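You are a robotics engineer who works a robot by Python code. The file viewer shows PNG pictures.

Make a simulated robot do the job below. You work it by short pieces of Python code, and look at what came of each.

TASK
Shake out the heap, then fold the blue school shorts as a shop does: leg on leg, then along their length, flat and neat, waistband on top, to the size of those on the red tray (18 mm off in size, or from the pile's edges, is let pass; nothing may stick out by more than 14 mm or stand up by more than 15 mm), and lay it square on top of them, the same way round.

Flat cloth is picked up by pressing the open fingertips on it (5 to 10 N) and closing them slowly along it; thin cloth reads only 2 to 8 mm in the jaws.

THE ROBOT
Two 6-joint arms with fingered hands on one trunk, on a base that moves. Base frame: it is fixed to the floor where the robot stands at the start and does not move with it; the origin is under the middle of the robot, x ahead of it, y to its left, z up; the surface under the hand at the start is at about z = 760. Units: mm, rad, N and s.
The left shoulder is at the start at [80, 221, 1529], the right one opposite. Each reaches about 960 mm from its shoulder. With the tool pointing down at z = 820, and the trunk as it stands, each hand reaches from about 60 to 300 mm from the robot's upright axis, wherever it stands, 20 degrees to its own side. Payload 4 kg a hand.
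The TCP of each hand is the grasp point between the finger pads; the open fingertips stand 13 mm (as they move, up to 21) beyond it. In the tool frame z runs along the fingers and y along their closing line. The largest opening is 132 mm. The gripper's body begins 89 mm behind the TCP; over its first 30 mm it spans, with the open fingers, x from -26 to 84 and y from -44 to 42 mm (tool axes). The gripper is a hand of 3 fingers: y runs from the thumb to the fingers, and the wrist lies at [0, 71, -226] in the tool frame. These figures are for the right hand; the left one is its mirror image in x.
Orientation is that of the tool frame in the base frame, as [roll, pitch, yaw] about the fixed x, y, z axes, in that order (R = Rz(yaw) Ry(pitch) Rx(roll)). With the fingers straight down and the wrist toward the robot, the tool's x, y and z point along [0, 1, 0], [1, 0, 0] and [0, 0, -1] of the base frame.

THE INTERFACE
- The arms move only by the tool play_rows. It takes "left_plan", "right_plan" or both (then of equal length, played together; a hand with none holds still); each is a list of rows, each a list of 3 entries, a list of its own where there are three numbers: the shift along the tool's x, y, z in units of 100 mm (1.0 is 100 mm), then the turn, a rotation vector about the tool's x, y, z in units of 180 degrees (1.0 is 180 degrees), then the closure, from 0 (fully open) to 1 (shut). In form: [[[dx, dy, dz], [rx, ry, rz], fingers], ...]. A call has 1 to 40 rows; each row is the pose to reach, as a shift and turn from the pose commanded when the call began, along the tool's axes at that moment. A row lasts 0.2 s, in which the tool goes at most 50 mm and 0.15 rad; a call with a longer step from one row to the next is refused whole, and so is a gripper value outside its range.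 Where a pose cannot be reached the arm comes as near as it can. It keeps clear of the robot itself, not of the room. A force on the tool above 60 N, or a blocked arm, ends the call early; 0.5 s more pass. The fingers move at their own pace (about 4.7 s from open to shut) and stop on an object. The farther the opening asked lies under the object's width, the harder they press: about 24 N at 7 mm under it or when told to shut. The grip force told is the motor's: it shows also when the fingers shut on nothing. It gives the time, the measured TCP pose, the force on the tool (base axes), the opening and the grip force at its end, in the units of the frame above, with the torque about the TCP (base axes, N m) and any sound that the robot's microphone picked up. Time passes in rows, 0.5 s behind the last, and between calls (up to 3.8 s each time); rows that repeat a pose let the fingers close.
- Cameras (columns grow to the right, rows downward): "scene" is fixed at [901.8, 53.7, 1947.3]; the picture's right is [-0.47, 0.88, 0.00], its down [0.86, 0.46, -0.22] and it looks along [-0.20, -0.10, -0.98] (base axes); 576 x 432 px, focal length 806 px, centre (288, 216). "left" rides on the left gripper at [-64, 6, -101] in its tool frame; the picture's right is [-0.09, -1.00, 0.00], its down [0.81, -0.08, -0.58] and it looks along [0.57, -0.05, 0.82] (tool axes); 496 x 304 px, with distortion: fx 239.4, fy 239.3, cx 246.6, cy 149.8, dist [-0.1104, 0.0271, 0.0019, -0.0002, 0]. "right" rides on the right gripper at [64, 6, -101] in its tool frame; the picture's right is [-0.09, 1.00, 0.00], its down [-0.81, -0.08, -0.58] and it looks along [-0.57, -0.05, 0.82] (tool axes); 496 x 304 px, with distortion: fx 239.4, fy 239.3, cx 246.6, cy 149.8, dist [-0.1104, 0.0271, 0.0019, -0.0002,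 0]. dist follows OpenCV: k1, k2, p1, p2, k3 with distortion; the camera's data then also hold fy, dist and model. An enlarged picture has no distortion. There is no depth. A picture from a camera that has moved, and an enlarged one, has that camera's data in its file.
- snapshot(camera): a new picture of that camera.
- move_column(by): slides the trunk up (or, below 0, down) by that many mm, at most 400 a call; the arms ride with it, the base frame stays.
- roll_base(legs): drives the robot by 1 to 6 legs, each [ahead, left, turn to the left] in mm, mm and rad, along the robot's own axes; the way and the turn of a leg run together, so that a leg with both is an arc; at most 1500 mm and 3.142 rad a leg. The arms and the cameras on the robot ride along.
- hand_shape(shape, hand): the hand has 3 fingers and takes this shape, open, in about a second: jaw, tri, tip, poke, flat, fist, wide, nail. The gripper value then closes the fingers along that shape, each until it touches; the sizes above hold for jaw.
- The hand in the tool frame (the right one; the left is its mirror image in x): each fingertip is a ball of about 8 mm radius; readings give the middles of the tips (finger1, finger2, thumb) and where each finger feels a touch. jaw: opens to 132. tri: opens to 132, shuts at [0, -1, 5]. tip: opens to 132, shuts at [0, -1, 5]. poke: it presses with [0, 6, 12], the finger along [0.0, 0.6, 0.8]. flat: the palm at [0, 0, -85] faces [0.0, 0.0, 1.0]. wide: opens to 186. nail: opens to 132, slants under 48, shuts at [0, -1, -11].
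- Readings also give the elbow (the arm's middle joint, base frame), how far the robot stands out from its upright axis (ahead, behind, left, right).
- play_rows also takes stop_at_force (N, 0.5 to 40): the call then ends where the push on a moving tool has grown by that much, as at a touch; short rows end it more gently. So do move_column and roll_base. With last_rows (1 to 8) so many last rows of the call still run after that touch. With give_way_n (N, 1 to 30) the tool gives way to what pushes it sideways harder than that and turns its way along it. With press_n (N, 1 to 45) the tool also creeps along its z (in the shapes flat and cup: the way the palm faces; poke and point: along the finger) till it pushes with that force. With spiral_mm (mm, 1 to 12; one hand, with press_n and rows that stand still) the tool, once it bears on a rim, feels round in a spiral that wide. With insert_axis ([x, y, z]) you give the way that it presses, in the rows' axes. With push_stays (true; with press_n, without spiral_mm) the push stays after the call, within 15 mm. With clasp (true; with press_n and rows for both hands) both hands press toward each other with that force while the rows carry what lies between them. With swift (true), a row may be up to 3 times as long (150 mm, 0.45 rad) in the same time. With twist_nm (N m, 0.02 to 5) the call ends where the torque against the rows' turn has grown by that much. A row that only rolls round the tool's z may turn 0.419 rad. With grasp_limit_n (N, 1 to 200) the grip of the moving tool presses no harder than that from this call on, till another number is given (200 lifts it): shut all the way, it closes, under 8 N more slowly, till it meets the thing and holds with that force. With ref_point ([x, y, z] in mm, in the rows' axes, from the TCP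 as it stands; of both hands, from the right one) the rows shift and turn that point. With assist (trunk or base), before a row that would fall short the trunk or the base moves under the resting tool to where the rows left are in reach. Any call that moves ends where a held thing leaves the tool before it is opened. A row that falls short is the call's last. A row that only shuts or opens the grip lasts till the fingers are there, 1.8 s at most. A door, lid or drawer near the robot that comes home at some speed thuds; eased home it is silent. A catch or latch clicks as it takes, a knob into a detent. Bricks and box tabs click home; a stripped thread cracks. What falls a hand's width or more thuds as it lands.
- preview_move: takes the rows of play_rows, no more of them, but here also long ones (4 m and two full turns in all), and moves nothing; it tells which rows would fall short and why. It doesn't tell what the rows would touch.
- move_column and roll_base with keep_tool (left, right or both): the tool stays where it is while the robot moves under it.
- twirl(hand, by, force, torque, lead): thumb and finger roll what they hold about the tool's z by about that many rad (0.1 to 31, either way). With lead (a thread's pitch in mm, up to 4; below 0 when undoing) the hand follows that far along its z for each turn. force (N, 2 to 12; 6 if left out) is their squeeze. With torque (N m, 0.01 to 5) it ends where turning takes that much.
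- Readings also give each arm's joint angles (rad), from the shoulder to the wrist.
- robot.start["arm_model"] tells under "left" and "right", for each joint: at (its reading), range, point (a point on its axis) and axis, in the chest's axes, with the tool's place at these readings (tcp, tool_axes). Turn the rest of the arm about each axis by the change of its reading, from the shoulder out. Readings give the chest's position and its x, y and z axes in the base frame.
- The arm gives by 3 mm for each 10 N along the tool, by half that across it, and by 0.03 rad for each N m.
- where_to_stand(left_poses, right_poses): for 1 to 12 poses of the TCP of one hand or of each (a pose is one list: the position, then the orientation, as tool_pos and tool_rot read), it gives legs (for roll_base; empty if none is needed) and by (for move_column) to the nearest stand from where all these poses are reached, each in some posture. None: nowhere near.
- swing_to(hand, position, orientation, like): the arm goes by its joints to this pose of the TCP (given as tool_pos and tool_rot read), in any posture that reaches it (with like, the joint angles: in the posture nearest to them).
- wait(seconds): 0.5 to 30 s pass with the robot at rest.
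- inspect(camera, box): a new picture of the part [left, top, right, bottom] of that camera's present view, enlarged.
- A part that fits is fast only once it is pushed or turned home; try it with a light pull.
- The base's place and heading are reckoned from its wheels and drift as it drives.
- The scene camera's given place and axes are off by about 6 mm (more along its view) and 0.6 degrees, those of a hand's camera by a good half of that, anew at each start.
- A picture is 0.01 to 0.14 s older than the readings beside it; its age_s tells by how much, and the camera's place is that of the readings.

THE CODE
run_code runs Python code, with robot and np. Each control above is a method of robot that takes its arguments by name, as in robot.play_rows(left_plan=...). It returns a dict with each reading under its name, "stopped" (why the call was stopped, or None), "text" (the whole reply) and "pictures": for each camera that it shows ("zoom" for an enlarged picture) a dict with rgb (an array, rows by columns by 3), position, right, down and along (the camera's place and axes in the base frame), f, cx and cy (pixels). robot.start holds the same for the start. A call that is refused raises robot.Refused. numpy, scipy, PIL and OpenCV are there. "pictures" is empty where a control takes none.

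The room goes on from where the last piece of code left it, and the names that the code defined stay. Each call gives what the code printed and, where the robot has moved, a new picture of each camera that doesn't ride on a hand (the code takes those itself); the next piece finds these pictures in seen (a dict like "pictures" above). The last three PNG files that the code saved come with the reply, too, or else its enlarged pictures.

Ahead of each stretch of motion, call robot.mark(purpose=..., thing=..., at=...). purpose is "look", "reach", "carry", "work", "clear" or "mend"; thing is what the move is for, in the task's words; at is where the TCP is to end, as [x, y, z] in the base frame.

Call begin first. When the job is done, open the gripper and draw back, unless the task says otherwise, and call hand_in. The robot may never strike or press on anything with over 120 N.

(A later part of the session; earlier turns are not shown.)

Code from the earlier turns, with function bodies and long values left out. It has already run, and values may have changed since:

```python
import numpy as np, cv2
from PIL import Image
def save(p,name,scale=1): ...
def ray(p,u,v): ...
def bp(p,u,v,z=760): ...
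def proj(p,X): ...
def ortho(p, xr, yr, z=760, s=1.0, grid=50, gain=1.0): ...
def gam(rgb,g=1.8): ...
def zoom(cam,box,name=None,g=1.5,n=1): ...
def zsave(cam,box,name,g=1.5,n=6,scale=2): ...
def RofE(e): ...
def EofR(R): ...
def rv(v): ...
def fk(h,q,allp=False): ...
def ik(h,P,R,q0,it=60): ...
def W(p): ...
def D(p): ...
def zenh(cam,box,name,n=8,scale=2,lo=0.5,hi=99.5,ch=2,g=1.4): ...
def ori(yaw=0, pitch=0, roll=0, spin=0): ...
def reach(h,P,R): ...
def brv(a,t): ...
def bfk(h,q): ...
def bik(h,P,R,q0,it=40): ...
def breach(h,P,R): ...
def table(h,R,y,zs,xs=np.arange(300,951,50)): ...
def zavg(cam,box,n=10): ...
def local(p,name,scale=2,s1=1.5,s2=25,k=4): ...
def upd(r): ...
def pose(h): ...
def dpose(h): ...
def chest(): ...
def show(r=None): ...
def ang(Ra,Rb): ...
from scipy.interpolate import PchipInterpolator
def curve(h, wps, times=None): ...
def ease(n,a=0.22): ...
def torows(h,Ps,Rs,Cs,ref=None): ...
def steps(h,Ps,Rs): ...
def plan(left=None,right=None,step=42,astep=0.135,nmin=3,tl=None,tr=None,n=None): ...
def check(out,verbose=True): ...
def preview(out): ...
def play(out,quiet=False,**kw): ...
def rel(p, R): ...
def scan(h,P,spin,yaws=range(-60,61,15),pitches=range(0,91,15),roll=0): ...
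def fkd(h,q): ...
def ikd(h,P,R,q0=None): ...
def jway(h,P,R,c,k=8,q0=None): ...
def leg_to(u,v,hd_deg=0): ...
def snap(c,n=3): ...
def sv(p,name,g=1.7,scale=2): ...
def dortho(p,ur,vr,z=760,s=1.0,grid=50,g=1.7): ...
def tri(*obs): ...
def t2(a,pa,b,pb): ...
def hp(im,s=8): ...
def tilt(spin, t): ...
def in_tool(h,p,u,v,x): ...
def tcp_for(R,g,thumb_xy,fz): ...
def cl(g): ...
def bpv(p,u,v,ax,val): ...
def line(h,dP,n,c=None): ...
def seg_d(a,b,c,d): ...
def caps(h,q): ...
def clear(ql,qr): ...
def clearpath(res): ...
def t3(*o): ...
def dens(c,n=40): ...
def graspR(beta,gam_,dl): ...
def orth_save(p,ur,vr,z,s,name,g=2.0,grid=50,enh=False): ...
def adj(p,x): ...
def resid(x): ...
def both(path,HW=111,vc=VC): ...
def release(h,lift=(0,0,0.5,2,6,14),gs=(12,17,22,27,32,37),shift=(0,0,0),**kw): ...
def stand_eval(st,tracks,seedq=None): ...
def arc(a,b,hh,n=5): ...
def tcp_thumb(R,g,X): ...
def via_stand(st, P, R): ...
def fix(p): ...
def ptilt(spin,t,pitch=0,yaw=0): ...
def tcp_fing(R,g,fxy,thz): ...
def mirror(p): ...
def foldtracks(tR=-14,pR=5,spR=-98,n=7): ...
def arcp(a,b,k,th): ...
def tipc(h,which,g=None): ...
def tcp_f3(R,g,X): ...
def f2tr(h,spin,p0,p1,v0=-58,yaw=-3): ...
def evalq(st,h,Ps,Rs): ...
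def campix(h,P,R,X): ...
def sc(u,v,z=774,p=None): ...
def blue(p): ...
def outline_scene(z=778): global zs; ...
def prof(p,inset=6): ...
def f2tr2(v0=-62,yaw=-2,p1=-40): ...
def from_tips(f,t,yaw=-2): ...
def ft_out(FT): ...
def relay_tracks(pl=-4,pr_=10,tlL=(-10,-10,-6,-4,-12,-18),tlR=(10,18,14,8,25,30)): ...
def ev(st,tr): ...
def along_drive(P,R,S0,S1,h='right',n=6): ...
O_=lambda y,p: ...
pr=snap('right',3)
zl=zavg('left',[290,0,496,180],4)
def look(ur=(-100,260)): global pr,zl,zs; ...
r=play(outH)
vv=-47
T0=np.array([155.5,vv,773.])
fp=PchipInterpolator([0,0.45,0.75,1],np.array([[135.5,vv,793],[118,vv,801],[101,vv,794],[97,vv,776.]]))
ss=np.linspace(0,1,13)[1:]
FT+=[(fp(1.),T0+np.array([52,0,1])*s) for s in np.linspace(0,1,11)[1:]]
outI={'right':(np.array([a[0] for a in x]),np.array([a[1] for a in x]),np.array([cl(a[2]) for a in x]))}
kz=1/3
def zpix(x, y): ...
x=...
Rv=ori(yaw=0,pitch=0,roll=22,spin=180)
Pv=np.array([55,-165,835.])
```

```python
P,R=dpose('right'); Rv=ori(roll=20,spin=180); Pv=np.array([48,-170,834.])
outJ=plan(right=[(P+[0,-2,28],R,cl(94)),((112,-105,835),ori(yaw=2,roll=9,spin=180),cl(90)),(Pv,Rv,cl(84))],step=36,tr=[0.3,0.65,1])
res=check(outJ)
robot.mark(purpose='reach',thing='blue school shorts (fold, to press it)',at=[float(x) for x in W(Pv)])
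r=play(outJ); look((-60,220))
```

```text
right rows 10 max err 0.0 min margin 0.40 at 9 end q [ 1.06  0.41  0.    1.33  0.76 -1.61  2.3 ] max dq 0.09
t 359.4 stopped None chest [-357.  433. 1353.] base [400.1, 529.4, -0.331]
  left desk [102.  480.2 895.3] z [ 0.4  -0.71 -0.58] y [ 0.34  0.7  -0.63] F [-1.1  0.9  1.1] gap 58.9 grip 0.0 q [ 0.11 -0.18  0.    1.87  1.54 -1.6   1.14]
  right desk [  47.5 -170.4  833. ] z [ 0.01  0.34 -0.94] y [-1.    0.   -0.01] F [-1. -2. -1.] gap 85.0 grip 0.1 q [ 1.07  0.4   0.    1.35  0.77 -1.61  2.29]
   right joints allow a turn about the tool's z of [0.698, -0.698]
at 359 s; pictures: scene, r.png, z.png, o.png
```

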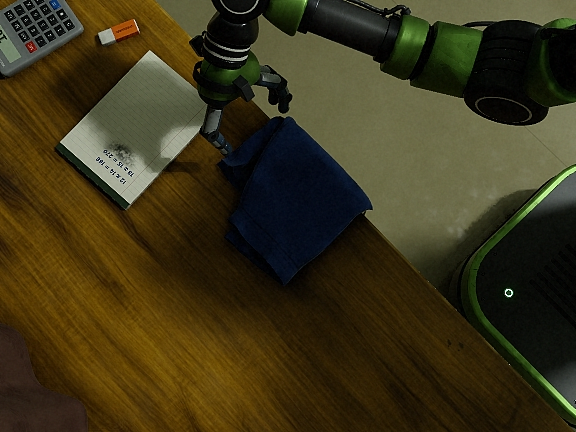

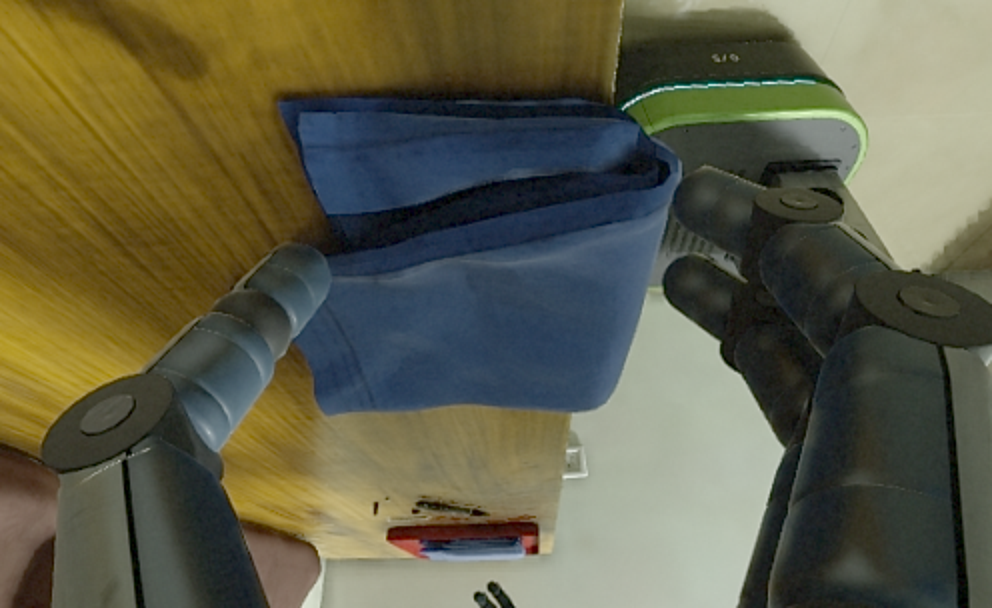

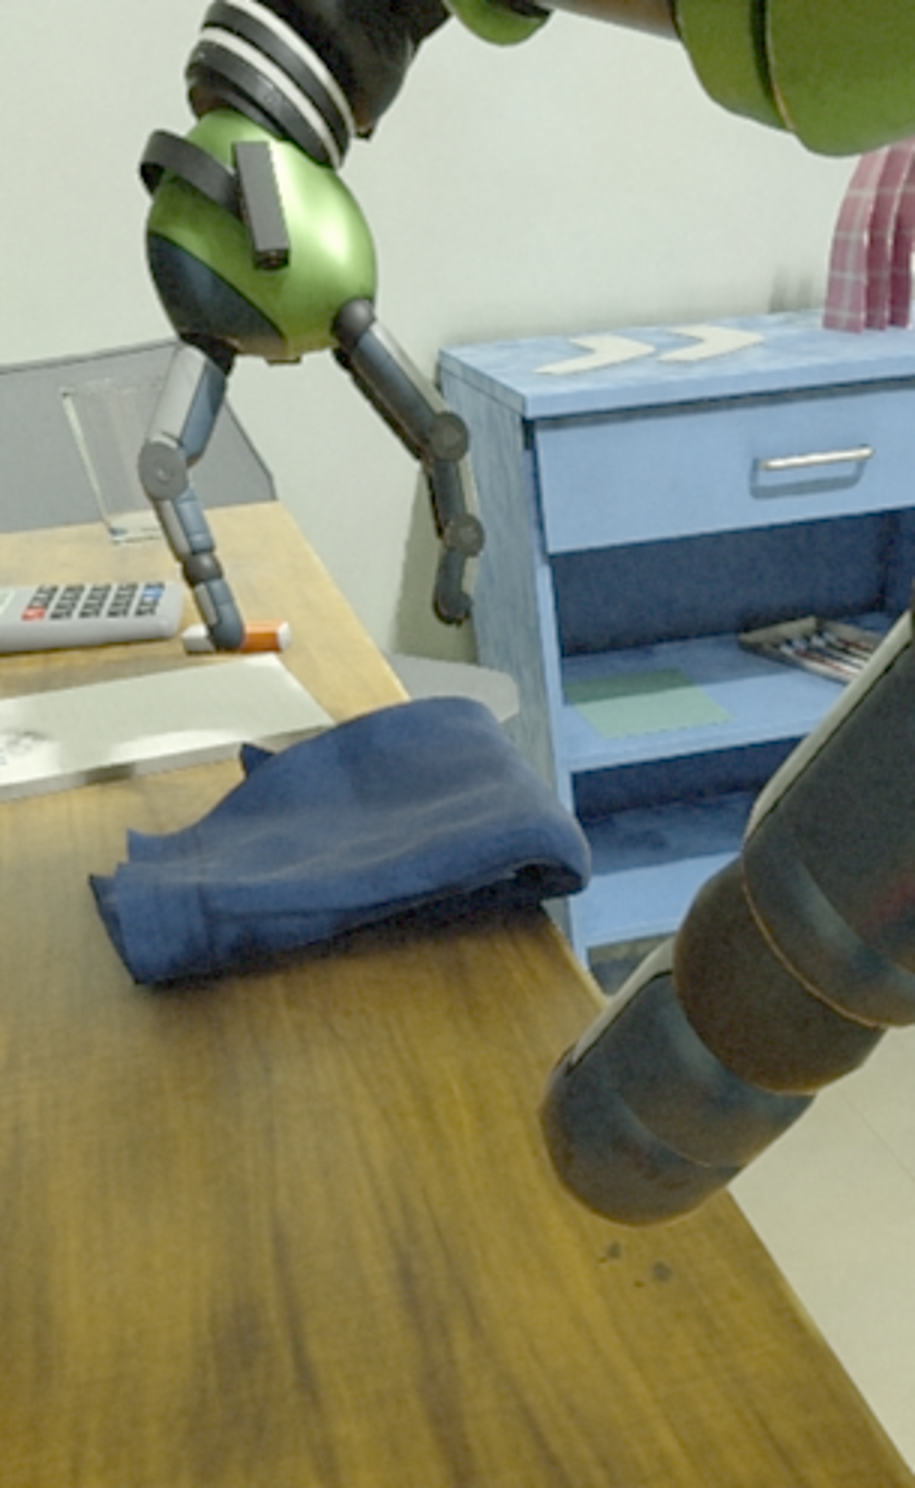

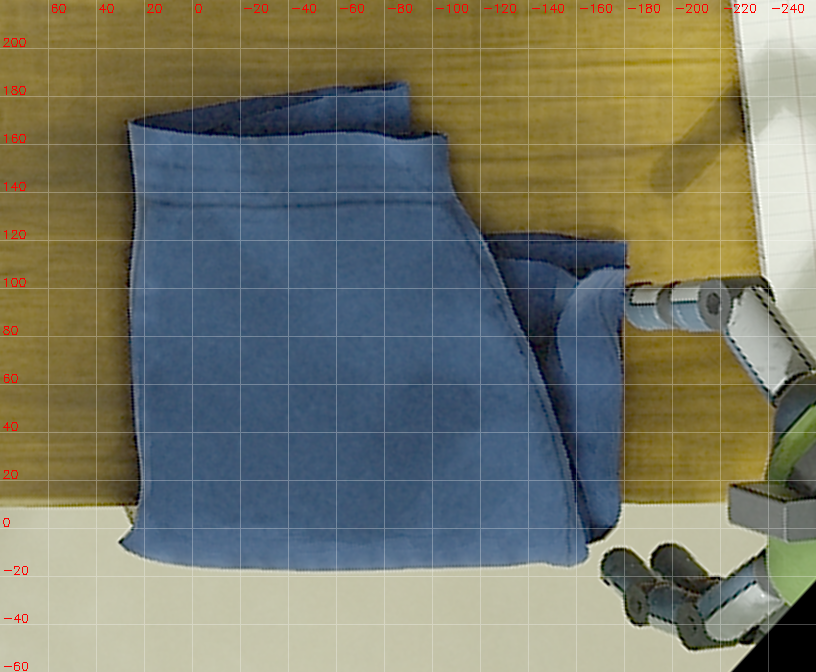

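```python
zr=zavg('right',[250,30,370,130],6); Image.fromarray(gam(zr['avg'],2.6)).resize((992,int(992*zr['rgb'].shape[0]/zr['rgb'].shape[1]))).save('z.png')
zr2=zavg('right',[120,30,360,220],6); Image.fromarray(gam(zr2['avg'],2.4)).resize((992,int(992*zr2['rgb'].shape[0]/zr2['rgb'].shape[1]))).save('r.png')
zs2=fix(zavg('scene',[200,105,390,295],8)); Image.fromarray(dortho(zs2,(-40,210),(-200,50),775,4,0,2.6)).save('o.png')
```

```text
at 359 s; pictures: z.png, r.png, o.png
```

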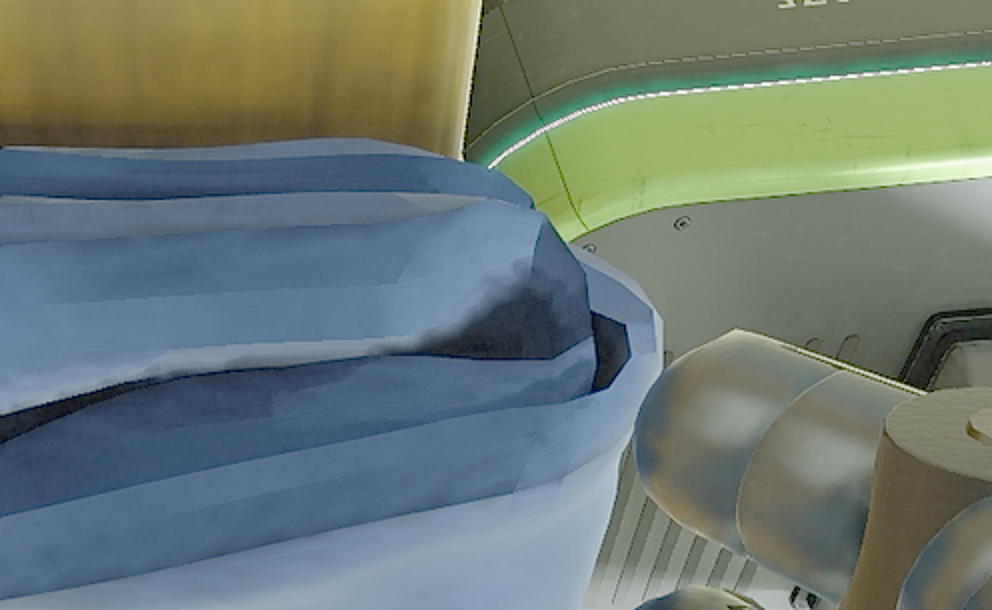

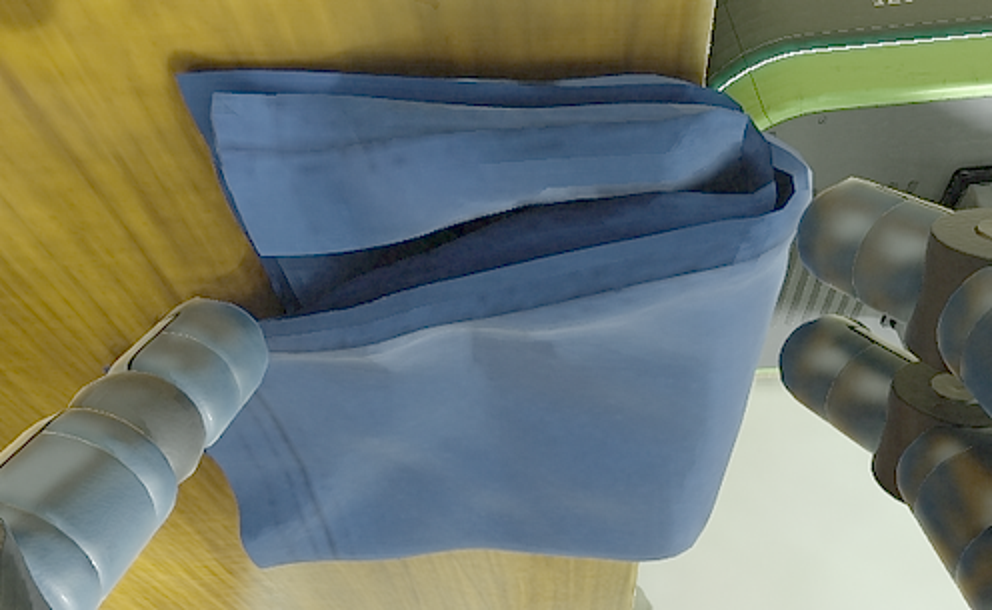

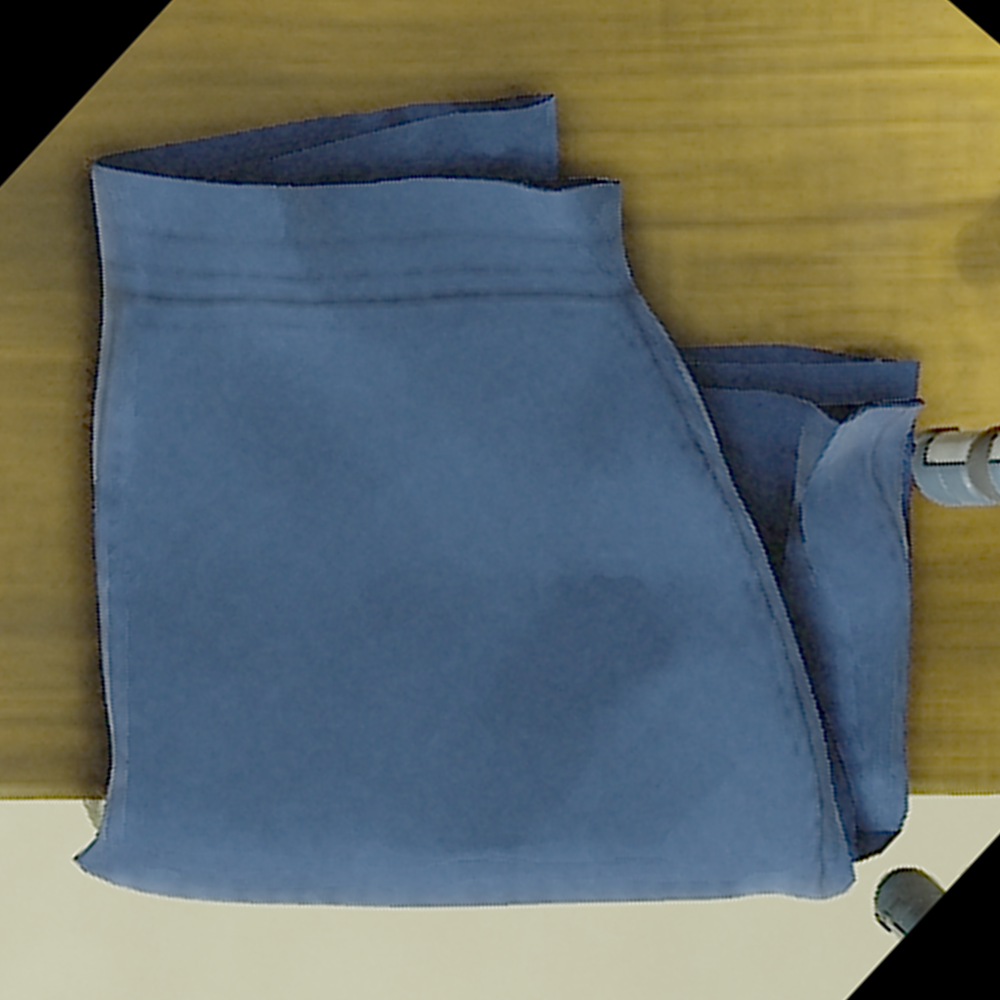

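```python
print('lowR',t3(sc(185.5,-90,770),zpix(90,874)))
print('topR',t3(sc(164,-105.5,770),zpix(128,829)))
print('L',t3(sc(169.5,26.5,770),(pr,(325,413))))
print('hem up',t3(sc(109,-182,770),(pr,(300,113))),'hem low',t3(sc(119,-181,770),(pr,(278,102))))
def tips_pose(f,t,roll=0):
    # spin-180 right hand from finger-pair centre f and thumb centre t (any azimuth)
    f=np.array(f,float); t=np.array(t,float); d=t-f; n=np.linalg.norm(d); yaw=np.degrees(np.arctan2(d[1],d[0])); p=np.degrees(np.arcsin(d[2]/n))-np.degrees(np.arctan2(1,n))
    R=ori(yaw=yaw,pitch=p,roll=roll,spin=180); g=n-16.4
    return tcp_f3(R,g,f),R,g
P,R,g=tips_pose((133,-91,775),(180,-85,770.5)); print(P,g,P+R@[0,-(g/2+8.6),4.2],evalq((-358,434,0,1353),'right',[P],[R]))
```

```text
lowR (array([184. , -91.1, 765.4]), [1.2, 1.2])
topR (array([ 163.5, -104.3,  776.1]), [1.0, 1.0])
L (array([173.7,  26.7, 785. ]), [3.4, 3.4])
hem up (array([ 108.6, -182.5,  767.9]), [0.2, 0.2]) hem low (array([ 117.7, -183.4,  760.9]), [0.2, 0.2])
[156.64925771 -87.98094582 777.46425741] 31.194642555649054 [180.01037299 -84.99867579 770.49900684] (array([[ 0.65957153,  0.32635734,  0.        ,  1.34907945,  0.41762701,
        -1.26971046,  2.31264576]]), array([0.68932424]))
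at 359 s; pictures: none, as the robot has not moved
```

```python
f0=np.array([132,-91,775.]); t0=np.array([178.5,-85,770.3])
P,R,g=tips_pose(f0,t0)
outK=plan(right=[((110,-122,832),ori(yaw=4,roll=8,pitch=-3,spin=180),cl(52)),(P+[0,0,26],R,cl(g)),(P,R,cl(g))],step=26,n=15,tr=[0.36,0.66,1])
res=check(outK); print(outK['right'][0].round()[-7:])
robot.mark(purpose='mend',thing='blue school shorts (even up the waistband halves)',at=[float(x) for x in W(P)])
r=play(outK); look((-60,220)); print(r.get('right_touch'))
```

```text
right rows 15 max err 0.0 min margin 0.41 at 0 end q [ 0.66  0.32  0.    1.36  0.41 -1.28  2.31] max dq 0.06
[[154. -89. 806.]
 [155. -88. 799.]
 [155. -88. 792.]
 [155. -88. 786.]
 [155. -88. 781.]
 [155. -88. 778.]
 [155. -88. 777.]]
t 362.9 stopped None chest [-357.  434. 1353.] base [400.1, 529.4, -0.331]
  left desk [101.8 480.6 895.4] z [ 0.4  -0.71 -0.58] y [ 0.34  0.7  -0.63] F [-0.9  1.1  0.9] gap 58.9 grip 0.1 q [ 0.11 -0.18  0.    1.87  1.54 -1.6   1.14]
  right desk [156.3 -88.2 778.3] z [-0.12 -0.02 -0.99] y [-0.99 -0.12  0.12] F [0.  0.2 4.2] gap 30.0 grip 0.1 q [ 0.66  0.32  0.    1.37  0.42 -1.28  2.32]
   right joints allow a turn about the tool's z of [0.524, -1.571]
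None
at 363 s; pictures: scene, r.png, z.png, o.png
```

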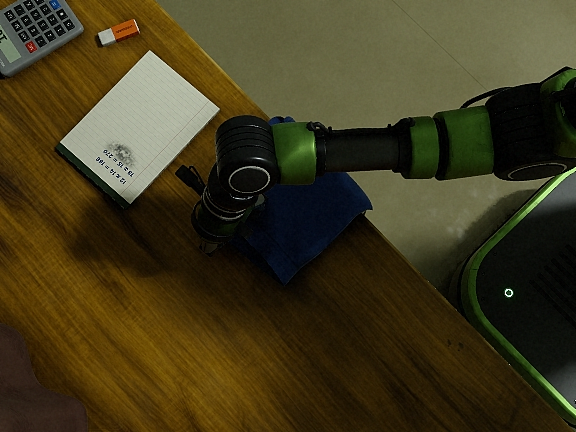

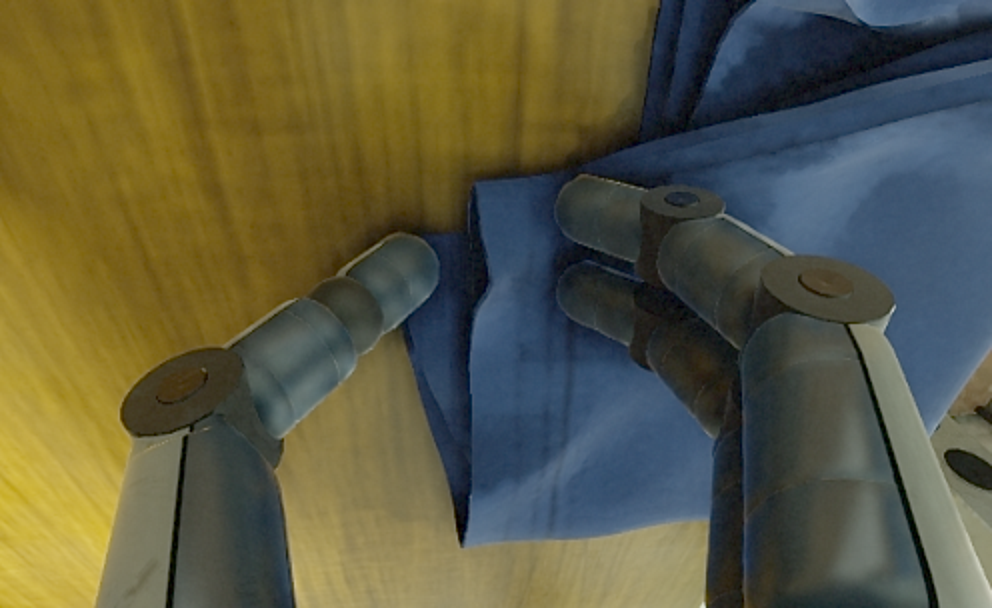

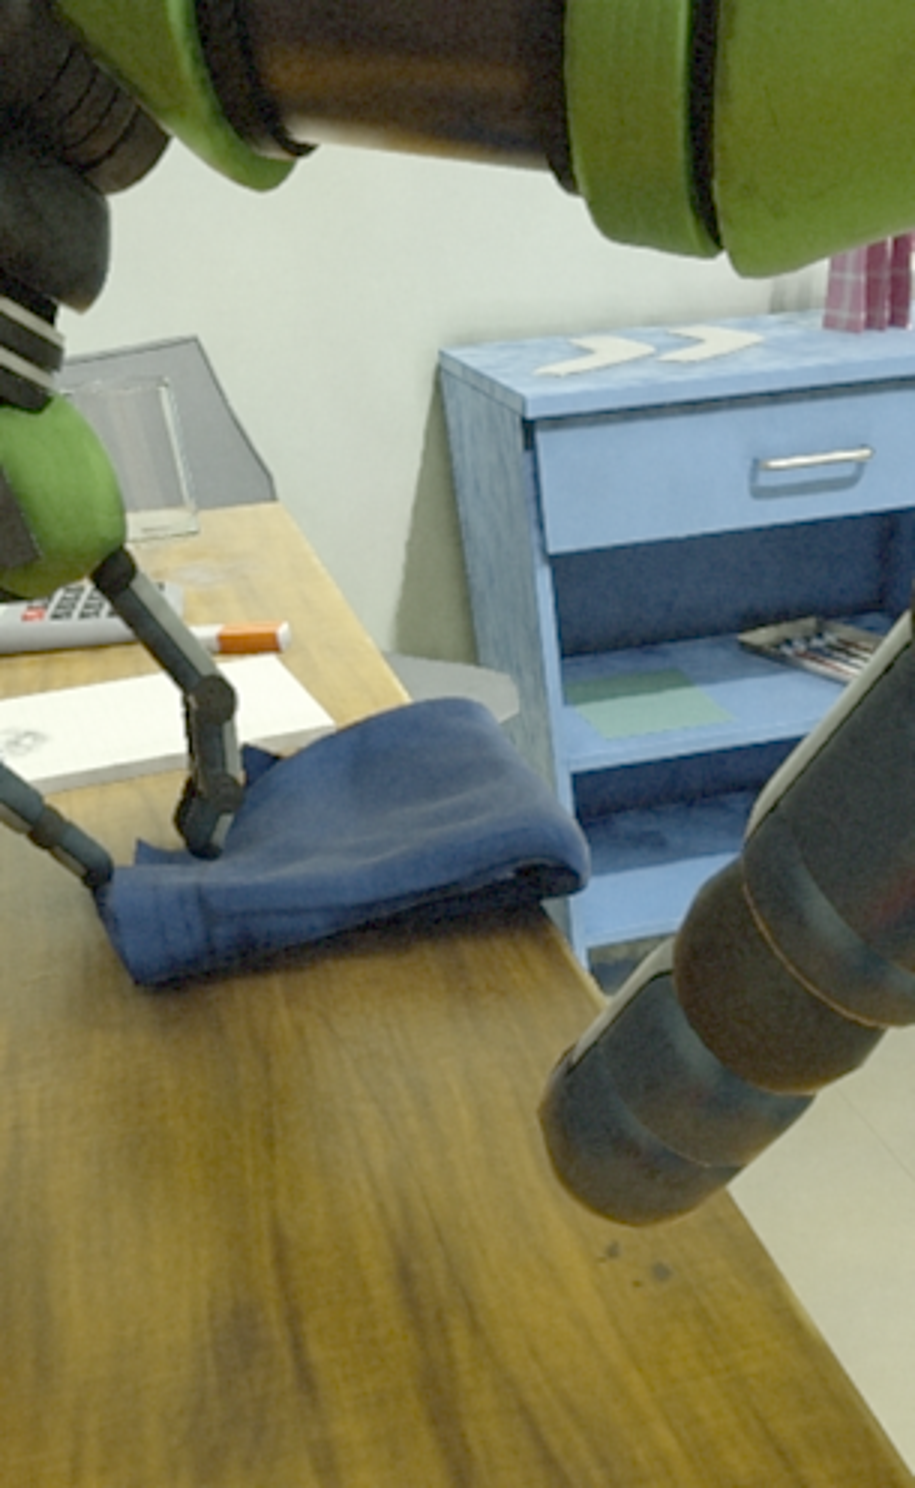

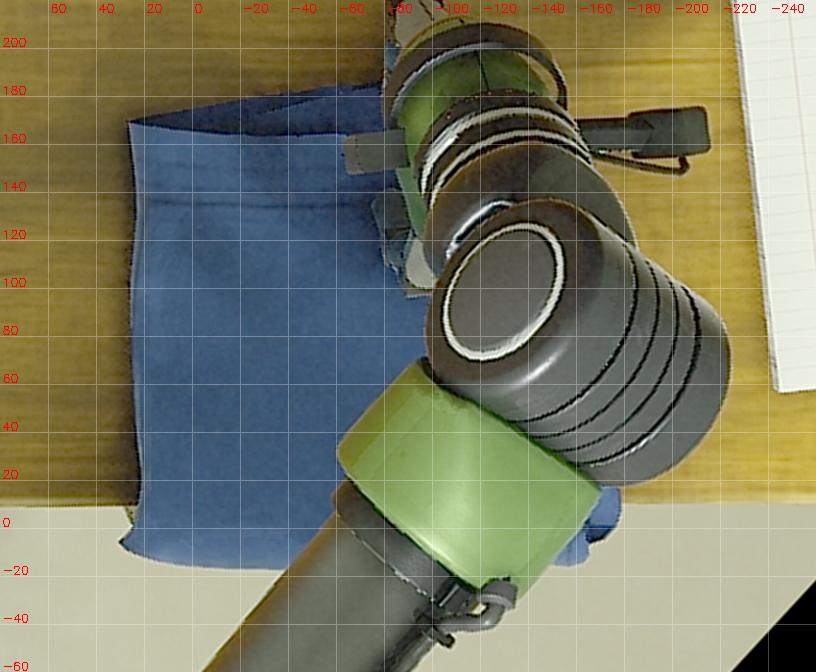

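```python
f1=f0+[10.5,1,-0.7]; t1=t0+[-8.5,-1,0]
x=[tips_pose(f0+(f1-f0)*s,t0+(t1-t0)*s) for s in np.linspace(0,1,6)[1:]]
print([round(a[2],1) for a in x])
mk=lambda x:{'right':(np.array([a[0] for a in x]),np.array([a[1] for a in x]),np.array([cl(a[2]) for a in x]))}
r=play(mk(x)); look((-60,220)); print(r.get('right_touch'),r['right_fingertips'])
```

```text
[np.float64(26.9), np.float64(23.1), np.float64(19.3), np.float64(15.5), np.float64(11.7)]
t 364.6 stopped None chest [-357.  434. 1353.] base [400.1, 529.4, -0.331]
  left desk [101.8 480.5 895.4] z [ 0.4  -0.71 -0.58] y [ 0.34  0.7  -0.63] F [-0.9  1.2  1.5] gap 58.9 grip 0.1 q [ 0.11 -0.18  0.    1.87  1.54 -1.6   1.14]
  right desk [156.3 -87.6 776.8] z [-0.18 -0.02 -0.98] y [-0.97 -0.14  0.18] F [ 0.9 -1.6  3.1] gap 9.8 grip 5.2 q [ 0.65  0.35  0.    1.33  0.37 -1.32  2.32]
   right joints allow a turn about the tool's z of [0.524, -1.92]
None [[12.1, 9.3, 2.8], [-12.9, 9.3, 3.7], [0.3, -6.1, 0.7]]
at 365 s; pictures: scene, r.png, z.png, o.png
```

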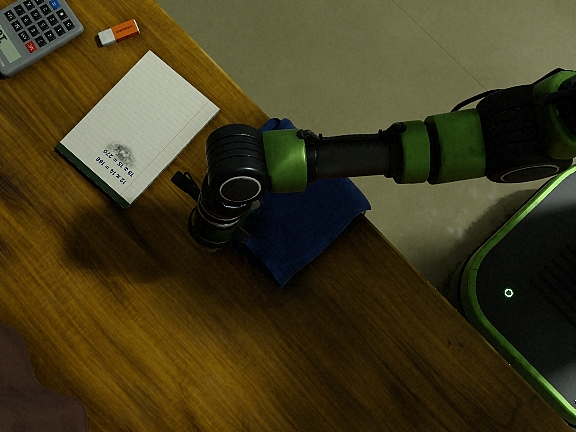

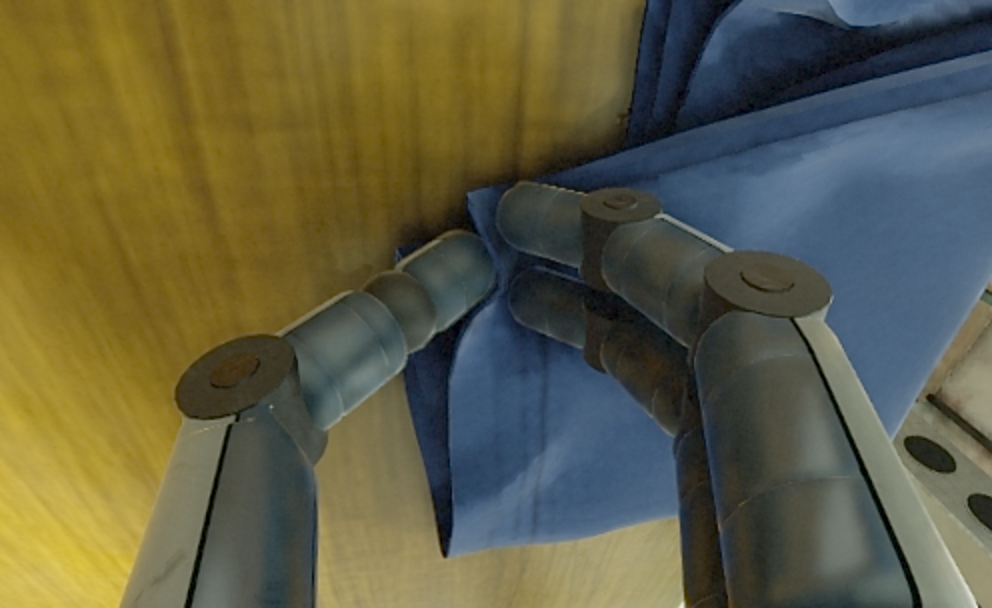

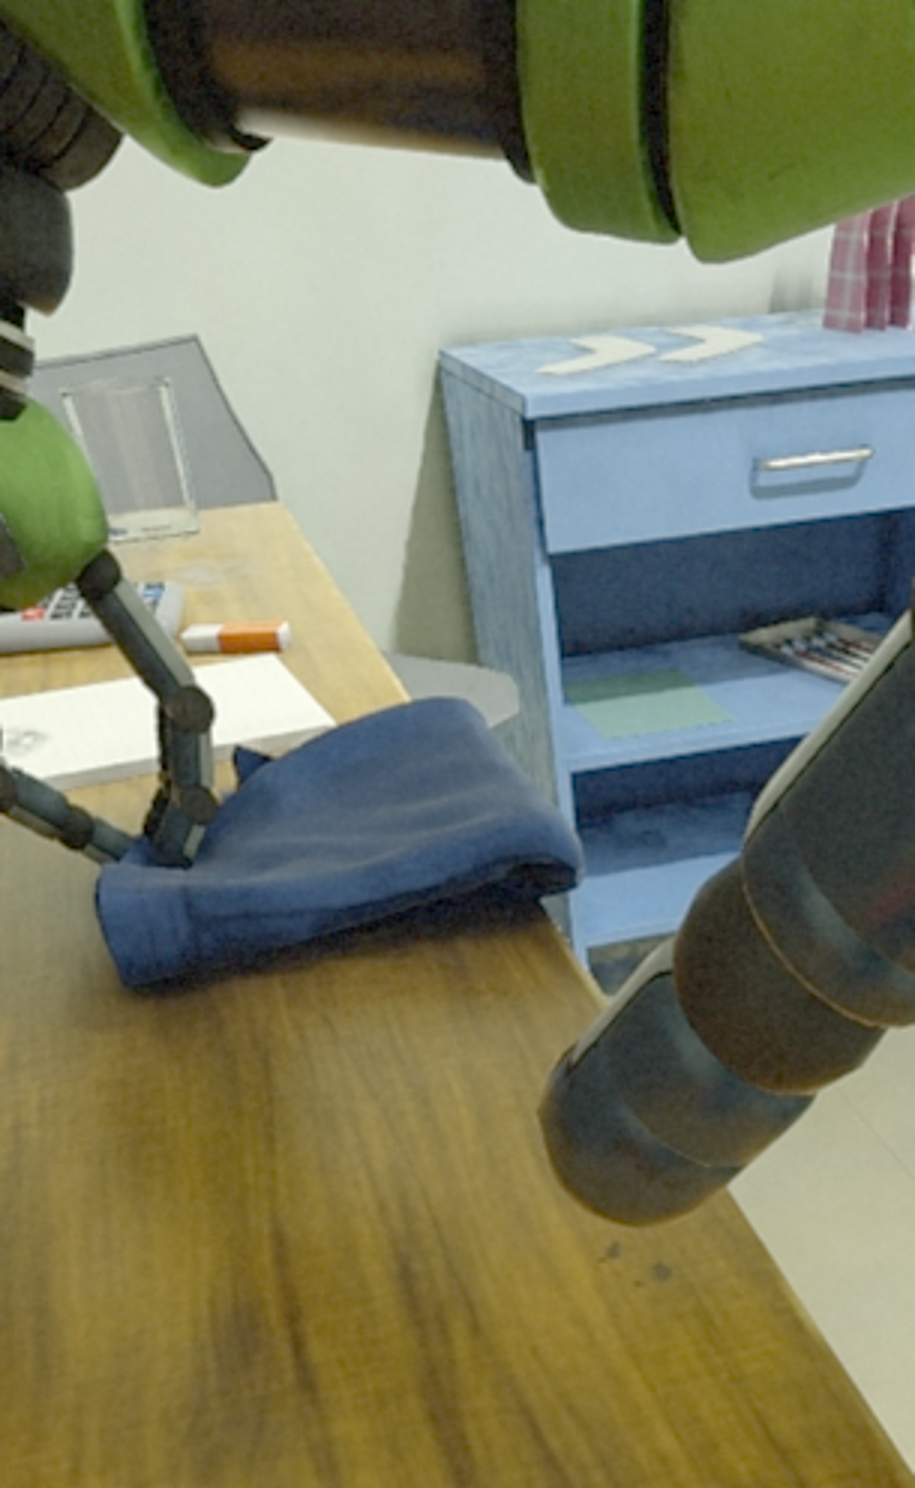

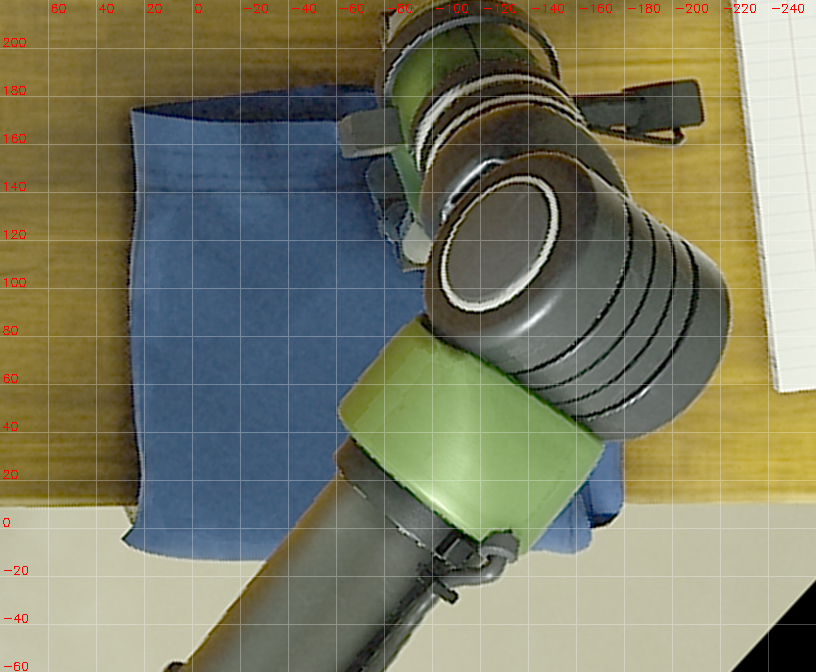

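```python
P,R=dpose('right')
Rn=ori(spin=-68)
outL=plan(right=[(P+[6,1,7],R,cl(26)),(P+[12,2,32],ori(yaw=14,pitch=-5,spin=180),cl(44)),((168,-62,822),ori(spin=-115),cl(62)),((170,-48,818),Rn,cl(66))],step=20,astep=0.135,n=24,tr=[0.14,0.3,0.66,1])
res=check(outL); print(steps('right',*outL['right'][:2])); print(outL['right'][0].round()[:9])
```

```text
right rows 24 max err 59.8 min margin 0.00 at 17 end q [ 0.6   0.58  0.    1.07  0.45 -2.01  0.75] max dq 0.12
(np.float64(10.560527814616197), np.float64(0.132671607574447))
[[156. -88. 777.]
 [157. -87. 777.]
 [158. -87. 778.]
 [160. -87. 780.]
 [162. -87. 783.]
 [164. -86. 789.]
 [167. -86. 799.]
 [168. -86. 808.]
 [168. -85. 811.]]
at 365 s; pictures: none, as the robot has not moved
```

```python
def pin_pose(fp_,t,lean,side=1):
    # right hand: one finger (tool x = side*12) at fp_, thumb centre at t; lean = turn about the line between them
    fp_=np.array(fp_,float); t=np.array(t,float); d=fp_-t; n=np.linalg.norm(d); yy=np.sqrt(n*n-145); g=yy-16.4
    a=np.array([12.*side,yy,1.]); a/=np.linalg.norm(a); e=d/n
    R0_=ori(spin=np.degrees(np.arctan2(d[1],d[0])))
    ax=np.cross(R0_@a,e); R=rv(ax/np.linalg.norm(ax)*np.arcsin(np.linalg.norm(ax)))@R0_
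    R=rv(e*np.radians(lean))@R
    return tcp_thumb(R,g,t),R,g
for side in (1,-1):
  for lean in (0,10,20,30,40,-10,-20):
    P,R,g=pin_pose((180,-86,770),(143,-14,775),lean,side)
    q,m=evalq((-358,434,0,1353),'right',[P],[R])
    print(side,lean,P.round(),R[:,2].round(2),round(g),'other finger',(P+R@[-12*side,g/2+7.8,5.2]).round(),q[0].round(2),m.round(2))
```

```text
1 0 [156. -52. 777.] [-0.03  0.04 -1.  ] 64 other finger [157. -94. 770.] [0. 0. 0. 0. 0. 0. 0.] [-1.]
1 10 [155. -53. 776.] [ 0.13  0.12 -0.98] 64 other finger [157. -93. 766.] [0. 0. 0. 0. 0. 0. 0.] [-1.]
1 20 [155. -53. 775.] [ 0.28  0.19 -0.94] 64 other finger [158. -93. 762.] [0. 0. 0. 0. 0. 0. 0.] [-1.]
1 30 [155. -53. 774.] [ 0.42  0.26 -0.87] 64 other finger [160. -92. 758.] [0. 0. 0. 0. 0. 0. 0.] [-1.]
1 40 [154. -53. 772.] [ 0.55  0.32 -0.77] 64 other finger [162. -90. 755.] [ 0.88  0.45  0.    0.95  0.88 -2.01  0.26] [0.]
1 -10 [157. -52. 778.] [-0.18 -0.04 -0.98] 64 other finger [158. -94. 774.] [0. 0. 0. 0. 0. 0. 0.] [-1.]
1 -20 [158. -52. 779.] [-0.33 -0.12 -0.94] 64 other finger [159. -93. 778.] [ 0.52  0.85  0.    0.39  0.24 -1.98  0.86] [0.03]
-1 0 [167. -47. 777.] [-0.02  0.05 -1.  ] 64 other finger [199. -72. 770.] [0. 0. 0. 0. 0. 0. 0.] [-1.]
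-1 10 [166. -48. 778.] [ 0.14  0.12 -0.98] 64 other finger [199. -72. 774.] [0. 0. 0. 0. 0. 0. 0.] [-1.]
-1 20 [165. -48. 779.] [ 0.29  0.2  -0.94] 64 other finger [198. -73. 778.] [0. 0. 0. 0. 0. 0. 0.] [-1.]
-1 30 [164. -49. 780.] [ 0.43  0.27 -0.86] 64 other finger [197. -74. 782.] [0. 0. 0. 0. 0. 0. 0.] [-1.]
-1 40 [163. -49. 780.] [ 0.56  0.33 -0.76] 64 other finger [195. -75. 786.] [0. 0. 0. 0. 0. 0. 0.] [-1.]
-1 -10 [167. -47. 776.] [-0.17 -0.03 -0.98] 64 other finger [199. -72. 766.] [0. 0. 0. 0. 0. 0. 0.] [-1.]
-1 -20 [168. -46. 775.] [-0.32 -0.11 -0.94] 64 other finger [198. -72. 762.] [0. 0. 0. 0. 0. 0. 0.] [-1.]
at 365 s; pictures: none, as the robot has not moved
```

```python
def mm(st,h,P,R):
    q,m=evalq(st,h,[P],[R]); return '%5.2f/%5.2f'%(m[0],q[0][1]) if m[0]>0 else '     -     '
Pt,Rt,gt=None,None,None
def tl_pose(f,t,roll=0):
    # either hand: finger-pair centre f, thumb centre t
    return tips_pose(f,t,roll)
Pa,Ra,ga=tips_pose((143,-14,775),(180,-86,770))
print('stand v | R sandwich p70,p60 | L sandwich p70 | L pin+drag | R thumb pin | L drag spin90 | R finger pin')
Pb,Rb,gb=pin_pose((180,-86,770),(143,-14,775),15,-1)
for v in (434,350,280,200,120,40,-40,-120,-200):
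    st=(-358,v,0,1353)
    print(v,mm(st,'right',(-5,-75,775),ori(pitch=70)),mm(st,'right',(-5,-75,775),ori(pitch=60)),'|',mm(st,'left',(-5,-75,775),ori(pitch=70)),'|',mm(st,'left',Pa,Ra),'|',mm(st,'right',(160,-88,778),ori(spin=180,pitch=-10)),'|',mm(st,'left',(145,-10,780),ptilt(90,20)),'|',mm(st,'right',Pb,Rb))
```

```text
stand v | R sandwich p70,p60 | L sandwich p70 | L pin+drag | R thumb pin | L drag spin90 | R finger pin
434  0.60/-0.20  0.54/-0.19 |      -      |      -      |  0.53/ 0.36 |      -      |      -     
350  0.70/-0.41  0.62/-0.39 |      -      |      -      |  0.36/ 0.23 |      -      |      -     
280  0.59/-0.57  0.53/-0.54 |      -      |      -      |  0.22/ 0.15 |  0.82/ 0.56 |      -     
200  0.44/-0.71  0.47/-0.67 |  0.48/ 0.38 |  0.26/ 0.66 |  0.03/ 0.10 |  0.96/ 0.38 |      -     
120  0.41/-0.74  0.46/-0.70 |  0.51/ 0.13 |  0.34/ 0.45 |      -      |  0.82/ 0.26 |  0.07/ 0.16
40  0.53/-0.62  0.50/-0.59 |  0.56/-0.08 |  0.45/ 0.31 |  0.09/ 0.11 |  0.66/ 0.18 |  0.19/ 0.16
-40  0.67/-0.45  0.60/-0.43 |  0.63/-0.28 |  0.58/ 0.21 |  0.27/ 0.18 |  0.50/ 0.13 |  0.32/ 0.20
-120  0.62/-0.26  0.56/-0.24 |  0.66/-0.47 |  0.68/ 0.14 |  0.44/ 0.28 |  0.34/ 0.13 |  0.45/ 0.28
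-200  0.55/-0.05  0.52/-0.04 |  0.51/-0.64 |  0.58/ 0.10 |  0.59/ 0.42 |  0.19/ 0.16 |  0.58/ 0.39
at 365 s; pictures: none, as the robot has not moved
```

```python
for f in [(110,-45),(112,-35),(115,-25),(100,-30),(100,-15),(125,-20),(90,-20),(90,-5)]:
    s=''
    for roll in (-25,-12,0,12,25):
        P,R,g=tips_pose((f[0],f[1],778),(180,-86,770),roll)
        q,m=evalq((-357,434,0,1353),'right',[P],[R]); s+=' | %5.2f q7 %5.2f'%(m[0],q[0][6])
    print(f,round(g),s)
```

```text
(110, -45) 65  | -1.00 q7  0.00 | -1.00 q7  0.00 | -1.00 q7  0.00 | -1.00 q7  0.00 |  0.03 q7  2.97
(112, -35) 69  |  0.06 q7 -2.94 |  0.00 q7 -3.00 | -1.00 q7  0.00 | -1.00 q7  0.00 | -1.00 q7  0.00
(115, -25) 73  |  0.18 q7 -2.82 |  0.14 q7 -2.86 |  0.09 q7 -2.91 |  0.04 q7 -2.96 | -1.00 q7  0.00
(100, -30) 82  |  0.03 q7 -2.97 | -1.00 q7  0.00 | -1.00 q7  0.00 | -1.00 q7  0.00 | -1.00 q7  0.00
(100, -15) 91  |  0.16 q7 -2.84 |  0.11 q7 -2.89 |  0.06 q7 -2.94 |  0.00 q7 -3.00 | -1.00 q7  0.00
(125, -20) 70  |  0.31 q7 -2.70 |  0.28 q7 -2.73 |  0.25 q7 -2.76 |  0.20 q7 -2.80 |  0.13 q7 -2.88
(90, -20) 95  |  0.06 q7 -2.94 |  0.00 q7 -3.00 | -1.00 q7  0.00 | -1.00 q7  0.00 | -1.00 q7  0.00
(90, -5) 105  |  0.18 q7 -2.82 |  0.13 q7 -2.87 |  0.08 q7 -2.92 |  0.01 q7 -2.99 | -1.00 q7  0.00
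at 365 s; pictures: none, as the robot has not moved
```

```python
Rpin=ori(spin=180,pitch=-24,yaw=0); gp=30; Ppin=tcp_thumb(Rpin,gp,(181,-87,769))
print(Ppin,(Ppin+Rpin@[0,gp/2+7.8,5.2]).round())
RLd=ptilt(90,20); gl=30
Ld=[tcp_f3(RLd,gl,X) for X in [(143,-14,775),(150,20,772),(60,15,776),(25,15,776)]]
for u in (-358,-385,-410):
  for v in (280,310,340,360):
    st=(u,v,0,1353); ql,ml=evalq(st,'left',Ld,[RLd]*4); qr,mr=evalq(st,'right',[Ppin],[Rpin])
    print(u,v,'R sandwich',mm(st,'right',(-5,-75,775),ori(pitch=70)),mm(st,'right',(-50,-75,775),ori(pitch=70)),'R pin',mr.round(2),'L',ml.round(2),'q4',ql[:,3].round(2))
```

```text
[161.1486211 -87.        782.4358757] [138. -87. 787.]
-358 280 R sandwich  0.59/-0.57  0.54/-0.62 R pin [0.16] L [0.75 0.87 0.93 0.86] q4 [0.79 0.9  1.25 1.35]
-358 310 R sandwich  0.64/-0.50  0.56/-0.54 R pin [0.22] L [0.55 0.72 0.93 0.85] q4 [0.58 0.75 1.15 1.26]
-358 340 R sandwich  0.68/-0.43  0.52/-0.47 R pin [0.28] L [-1.    0.49  0.95  0.86] q4 [0.   0.53 1.03 1.14]
-358 360 R sandwich  0.69/-0.38  0.50/-0.42 R pin [0.31] L [-1.   -1.    0.9   0.87] q4 [0.   0.   0.93 1.06]
-385 280 R sandwich  0.63/-0.52  0.56/-0.59 R pin [0.15] L [0.56 0.7  0.99 0.92] q4 [0.59 0.74 1.17 1.28]
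-385 310 R sandwich  0.66/-0.46  0.63/-0.52 R pin [0.2] L [-1.    0.49  1.    0.92] q4 [0.   0.53 1.05 1.18]
-385 340 R sandwich  0.71/-0.40  0.65/-0.45 R pin [0.26] L [-1.   -1.    0.88  0.93] q4 [0.   0.   0.92 1.06]
-385 360 R sandwich  0.74/-0.35  0.62/-0.40 R pin [0.3] L [-1.   -1.    0.78  0.93] q4 [0.   0.   0.81 0.96]
-410 280 R sandwich  0.66/-0.48  0.60/-0.55 R pin [0.14] L [-1.    0.47  1.04  0.97] q4 [0.   0.51 1.07 1.2 ]
-410 310 R sandwich  0.69/-0.42  0.65/-0.49 R pin [0.19] L [-1.   -1.    0.92  0.98] q4 [0.   0.   0.95 1.09]
-410 340 R sandwich  0.73/-0.36  0.69/-0.42 R pin [0.25] L [-1.   -1.    0.76  0.93] q4 [0.   0.   0.8  0.96]
-410 360 R sandwich  0.76/-0.32  0.72/-0.37 R pin [0.28] L [-1.   -1.    0.63  0.82] q4 [0.   0.   0.66 0.86]
at 365 s; pictures: none, as the robot has not moved
```

```python
P,R=dpose('right')
outL=plan(right=[(P+[6,1,8],R,cl(24)),(P+[9,1,22],ori(yaw=5,pitch=-15,spin=180),cl(30)),(Ppin+[2,0,30],Rpin,cl(30))],step=10,n=7,tr=[0.4,0.7,1])
res=check(outL); print(steps('right',*outL['right'][:2]))
r=play(outL,quiet=True)
S2=(-360,325,0,1353)
r=upd(robot.roll_base(legs=[leg_to(S2[0],S2[1],0)],keep_tool='right')); show(r)
pr=snap('right',3); sv(pr,'r.png',2.0)
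zl=zavg('left',[300,0,496,190],4); Image.fromarray(gam(zl['avg'],2.0)).rotate(90,expand=True).resize((3*zl['rgb'].shape[0],3*zl['rgb'].shape[1])).save('z.png')
zs=fix(zavg('scene',[110,70,470,340],4)); Image.fromarray(dortho(zs,(-60,220),(-260,80),770,2.4,20,2.4)).save('o.png')
```

```text
right rows 7 max err 0.0 min margin 0.43 at 6 end q [ 0.57  0.51  0.    1.18  0.15 -1.45  2.58] max dq 0.07
(np.float64(8.929559935875682), np.float64(0.09929225491952585))
t 369.8 stopped None chest [-355.  324. 1353.] base [371.7, 425.0, -0.333]
  left desk [103.8 370.8 895.3] z [ 0.4  -0.71 -0.58] y [ 0.34  0.7  -0.63] F [-1.   0.3  1.2] gap 58.9 grip 0.1 q [ 0.11 -0.18  0.    1.87  1.54 -1.6   1.14]
  right desk [164.9 -85.1 811.2] z [-0.4  -0.   -0.92] y [-0.92 -0.    0.4 ] F [-0.  -1.7  0.2] gap 30.4 grip 0.1 q [ 0.39  0.34  0.    1.45  0.11 -1.52  2.76]
at 370 s; pictures: scene, r.png, z.png, o.png
```

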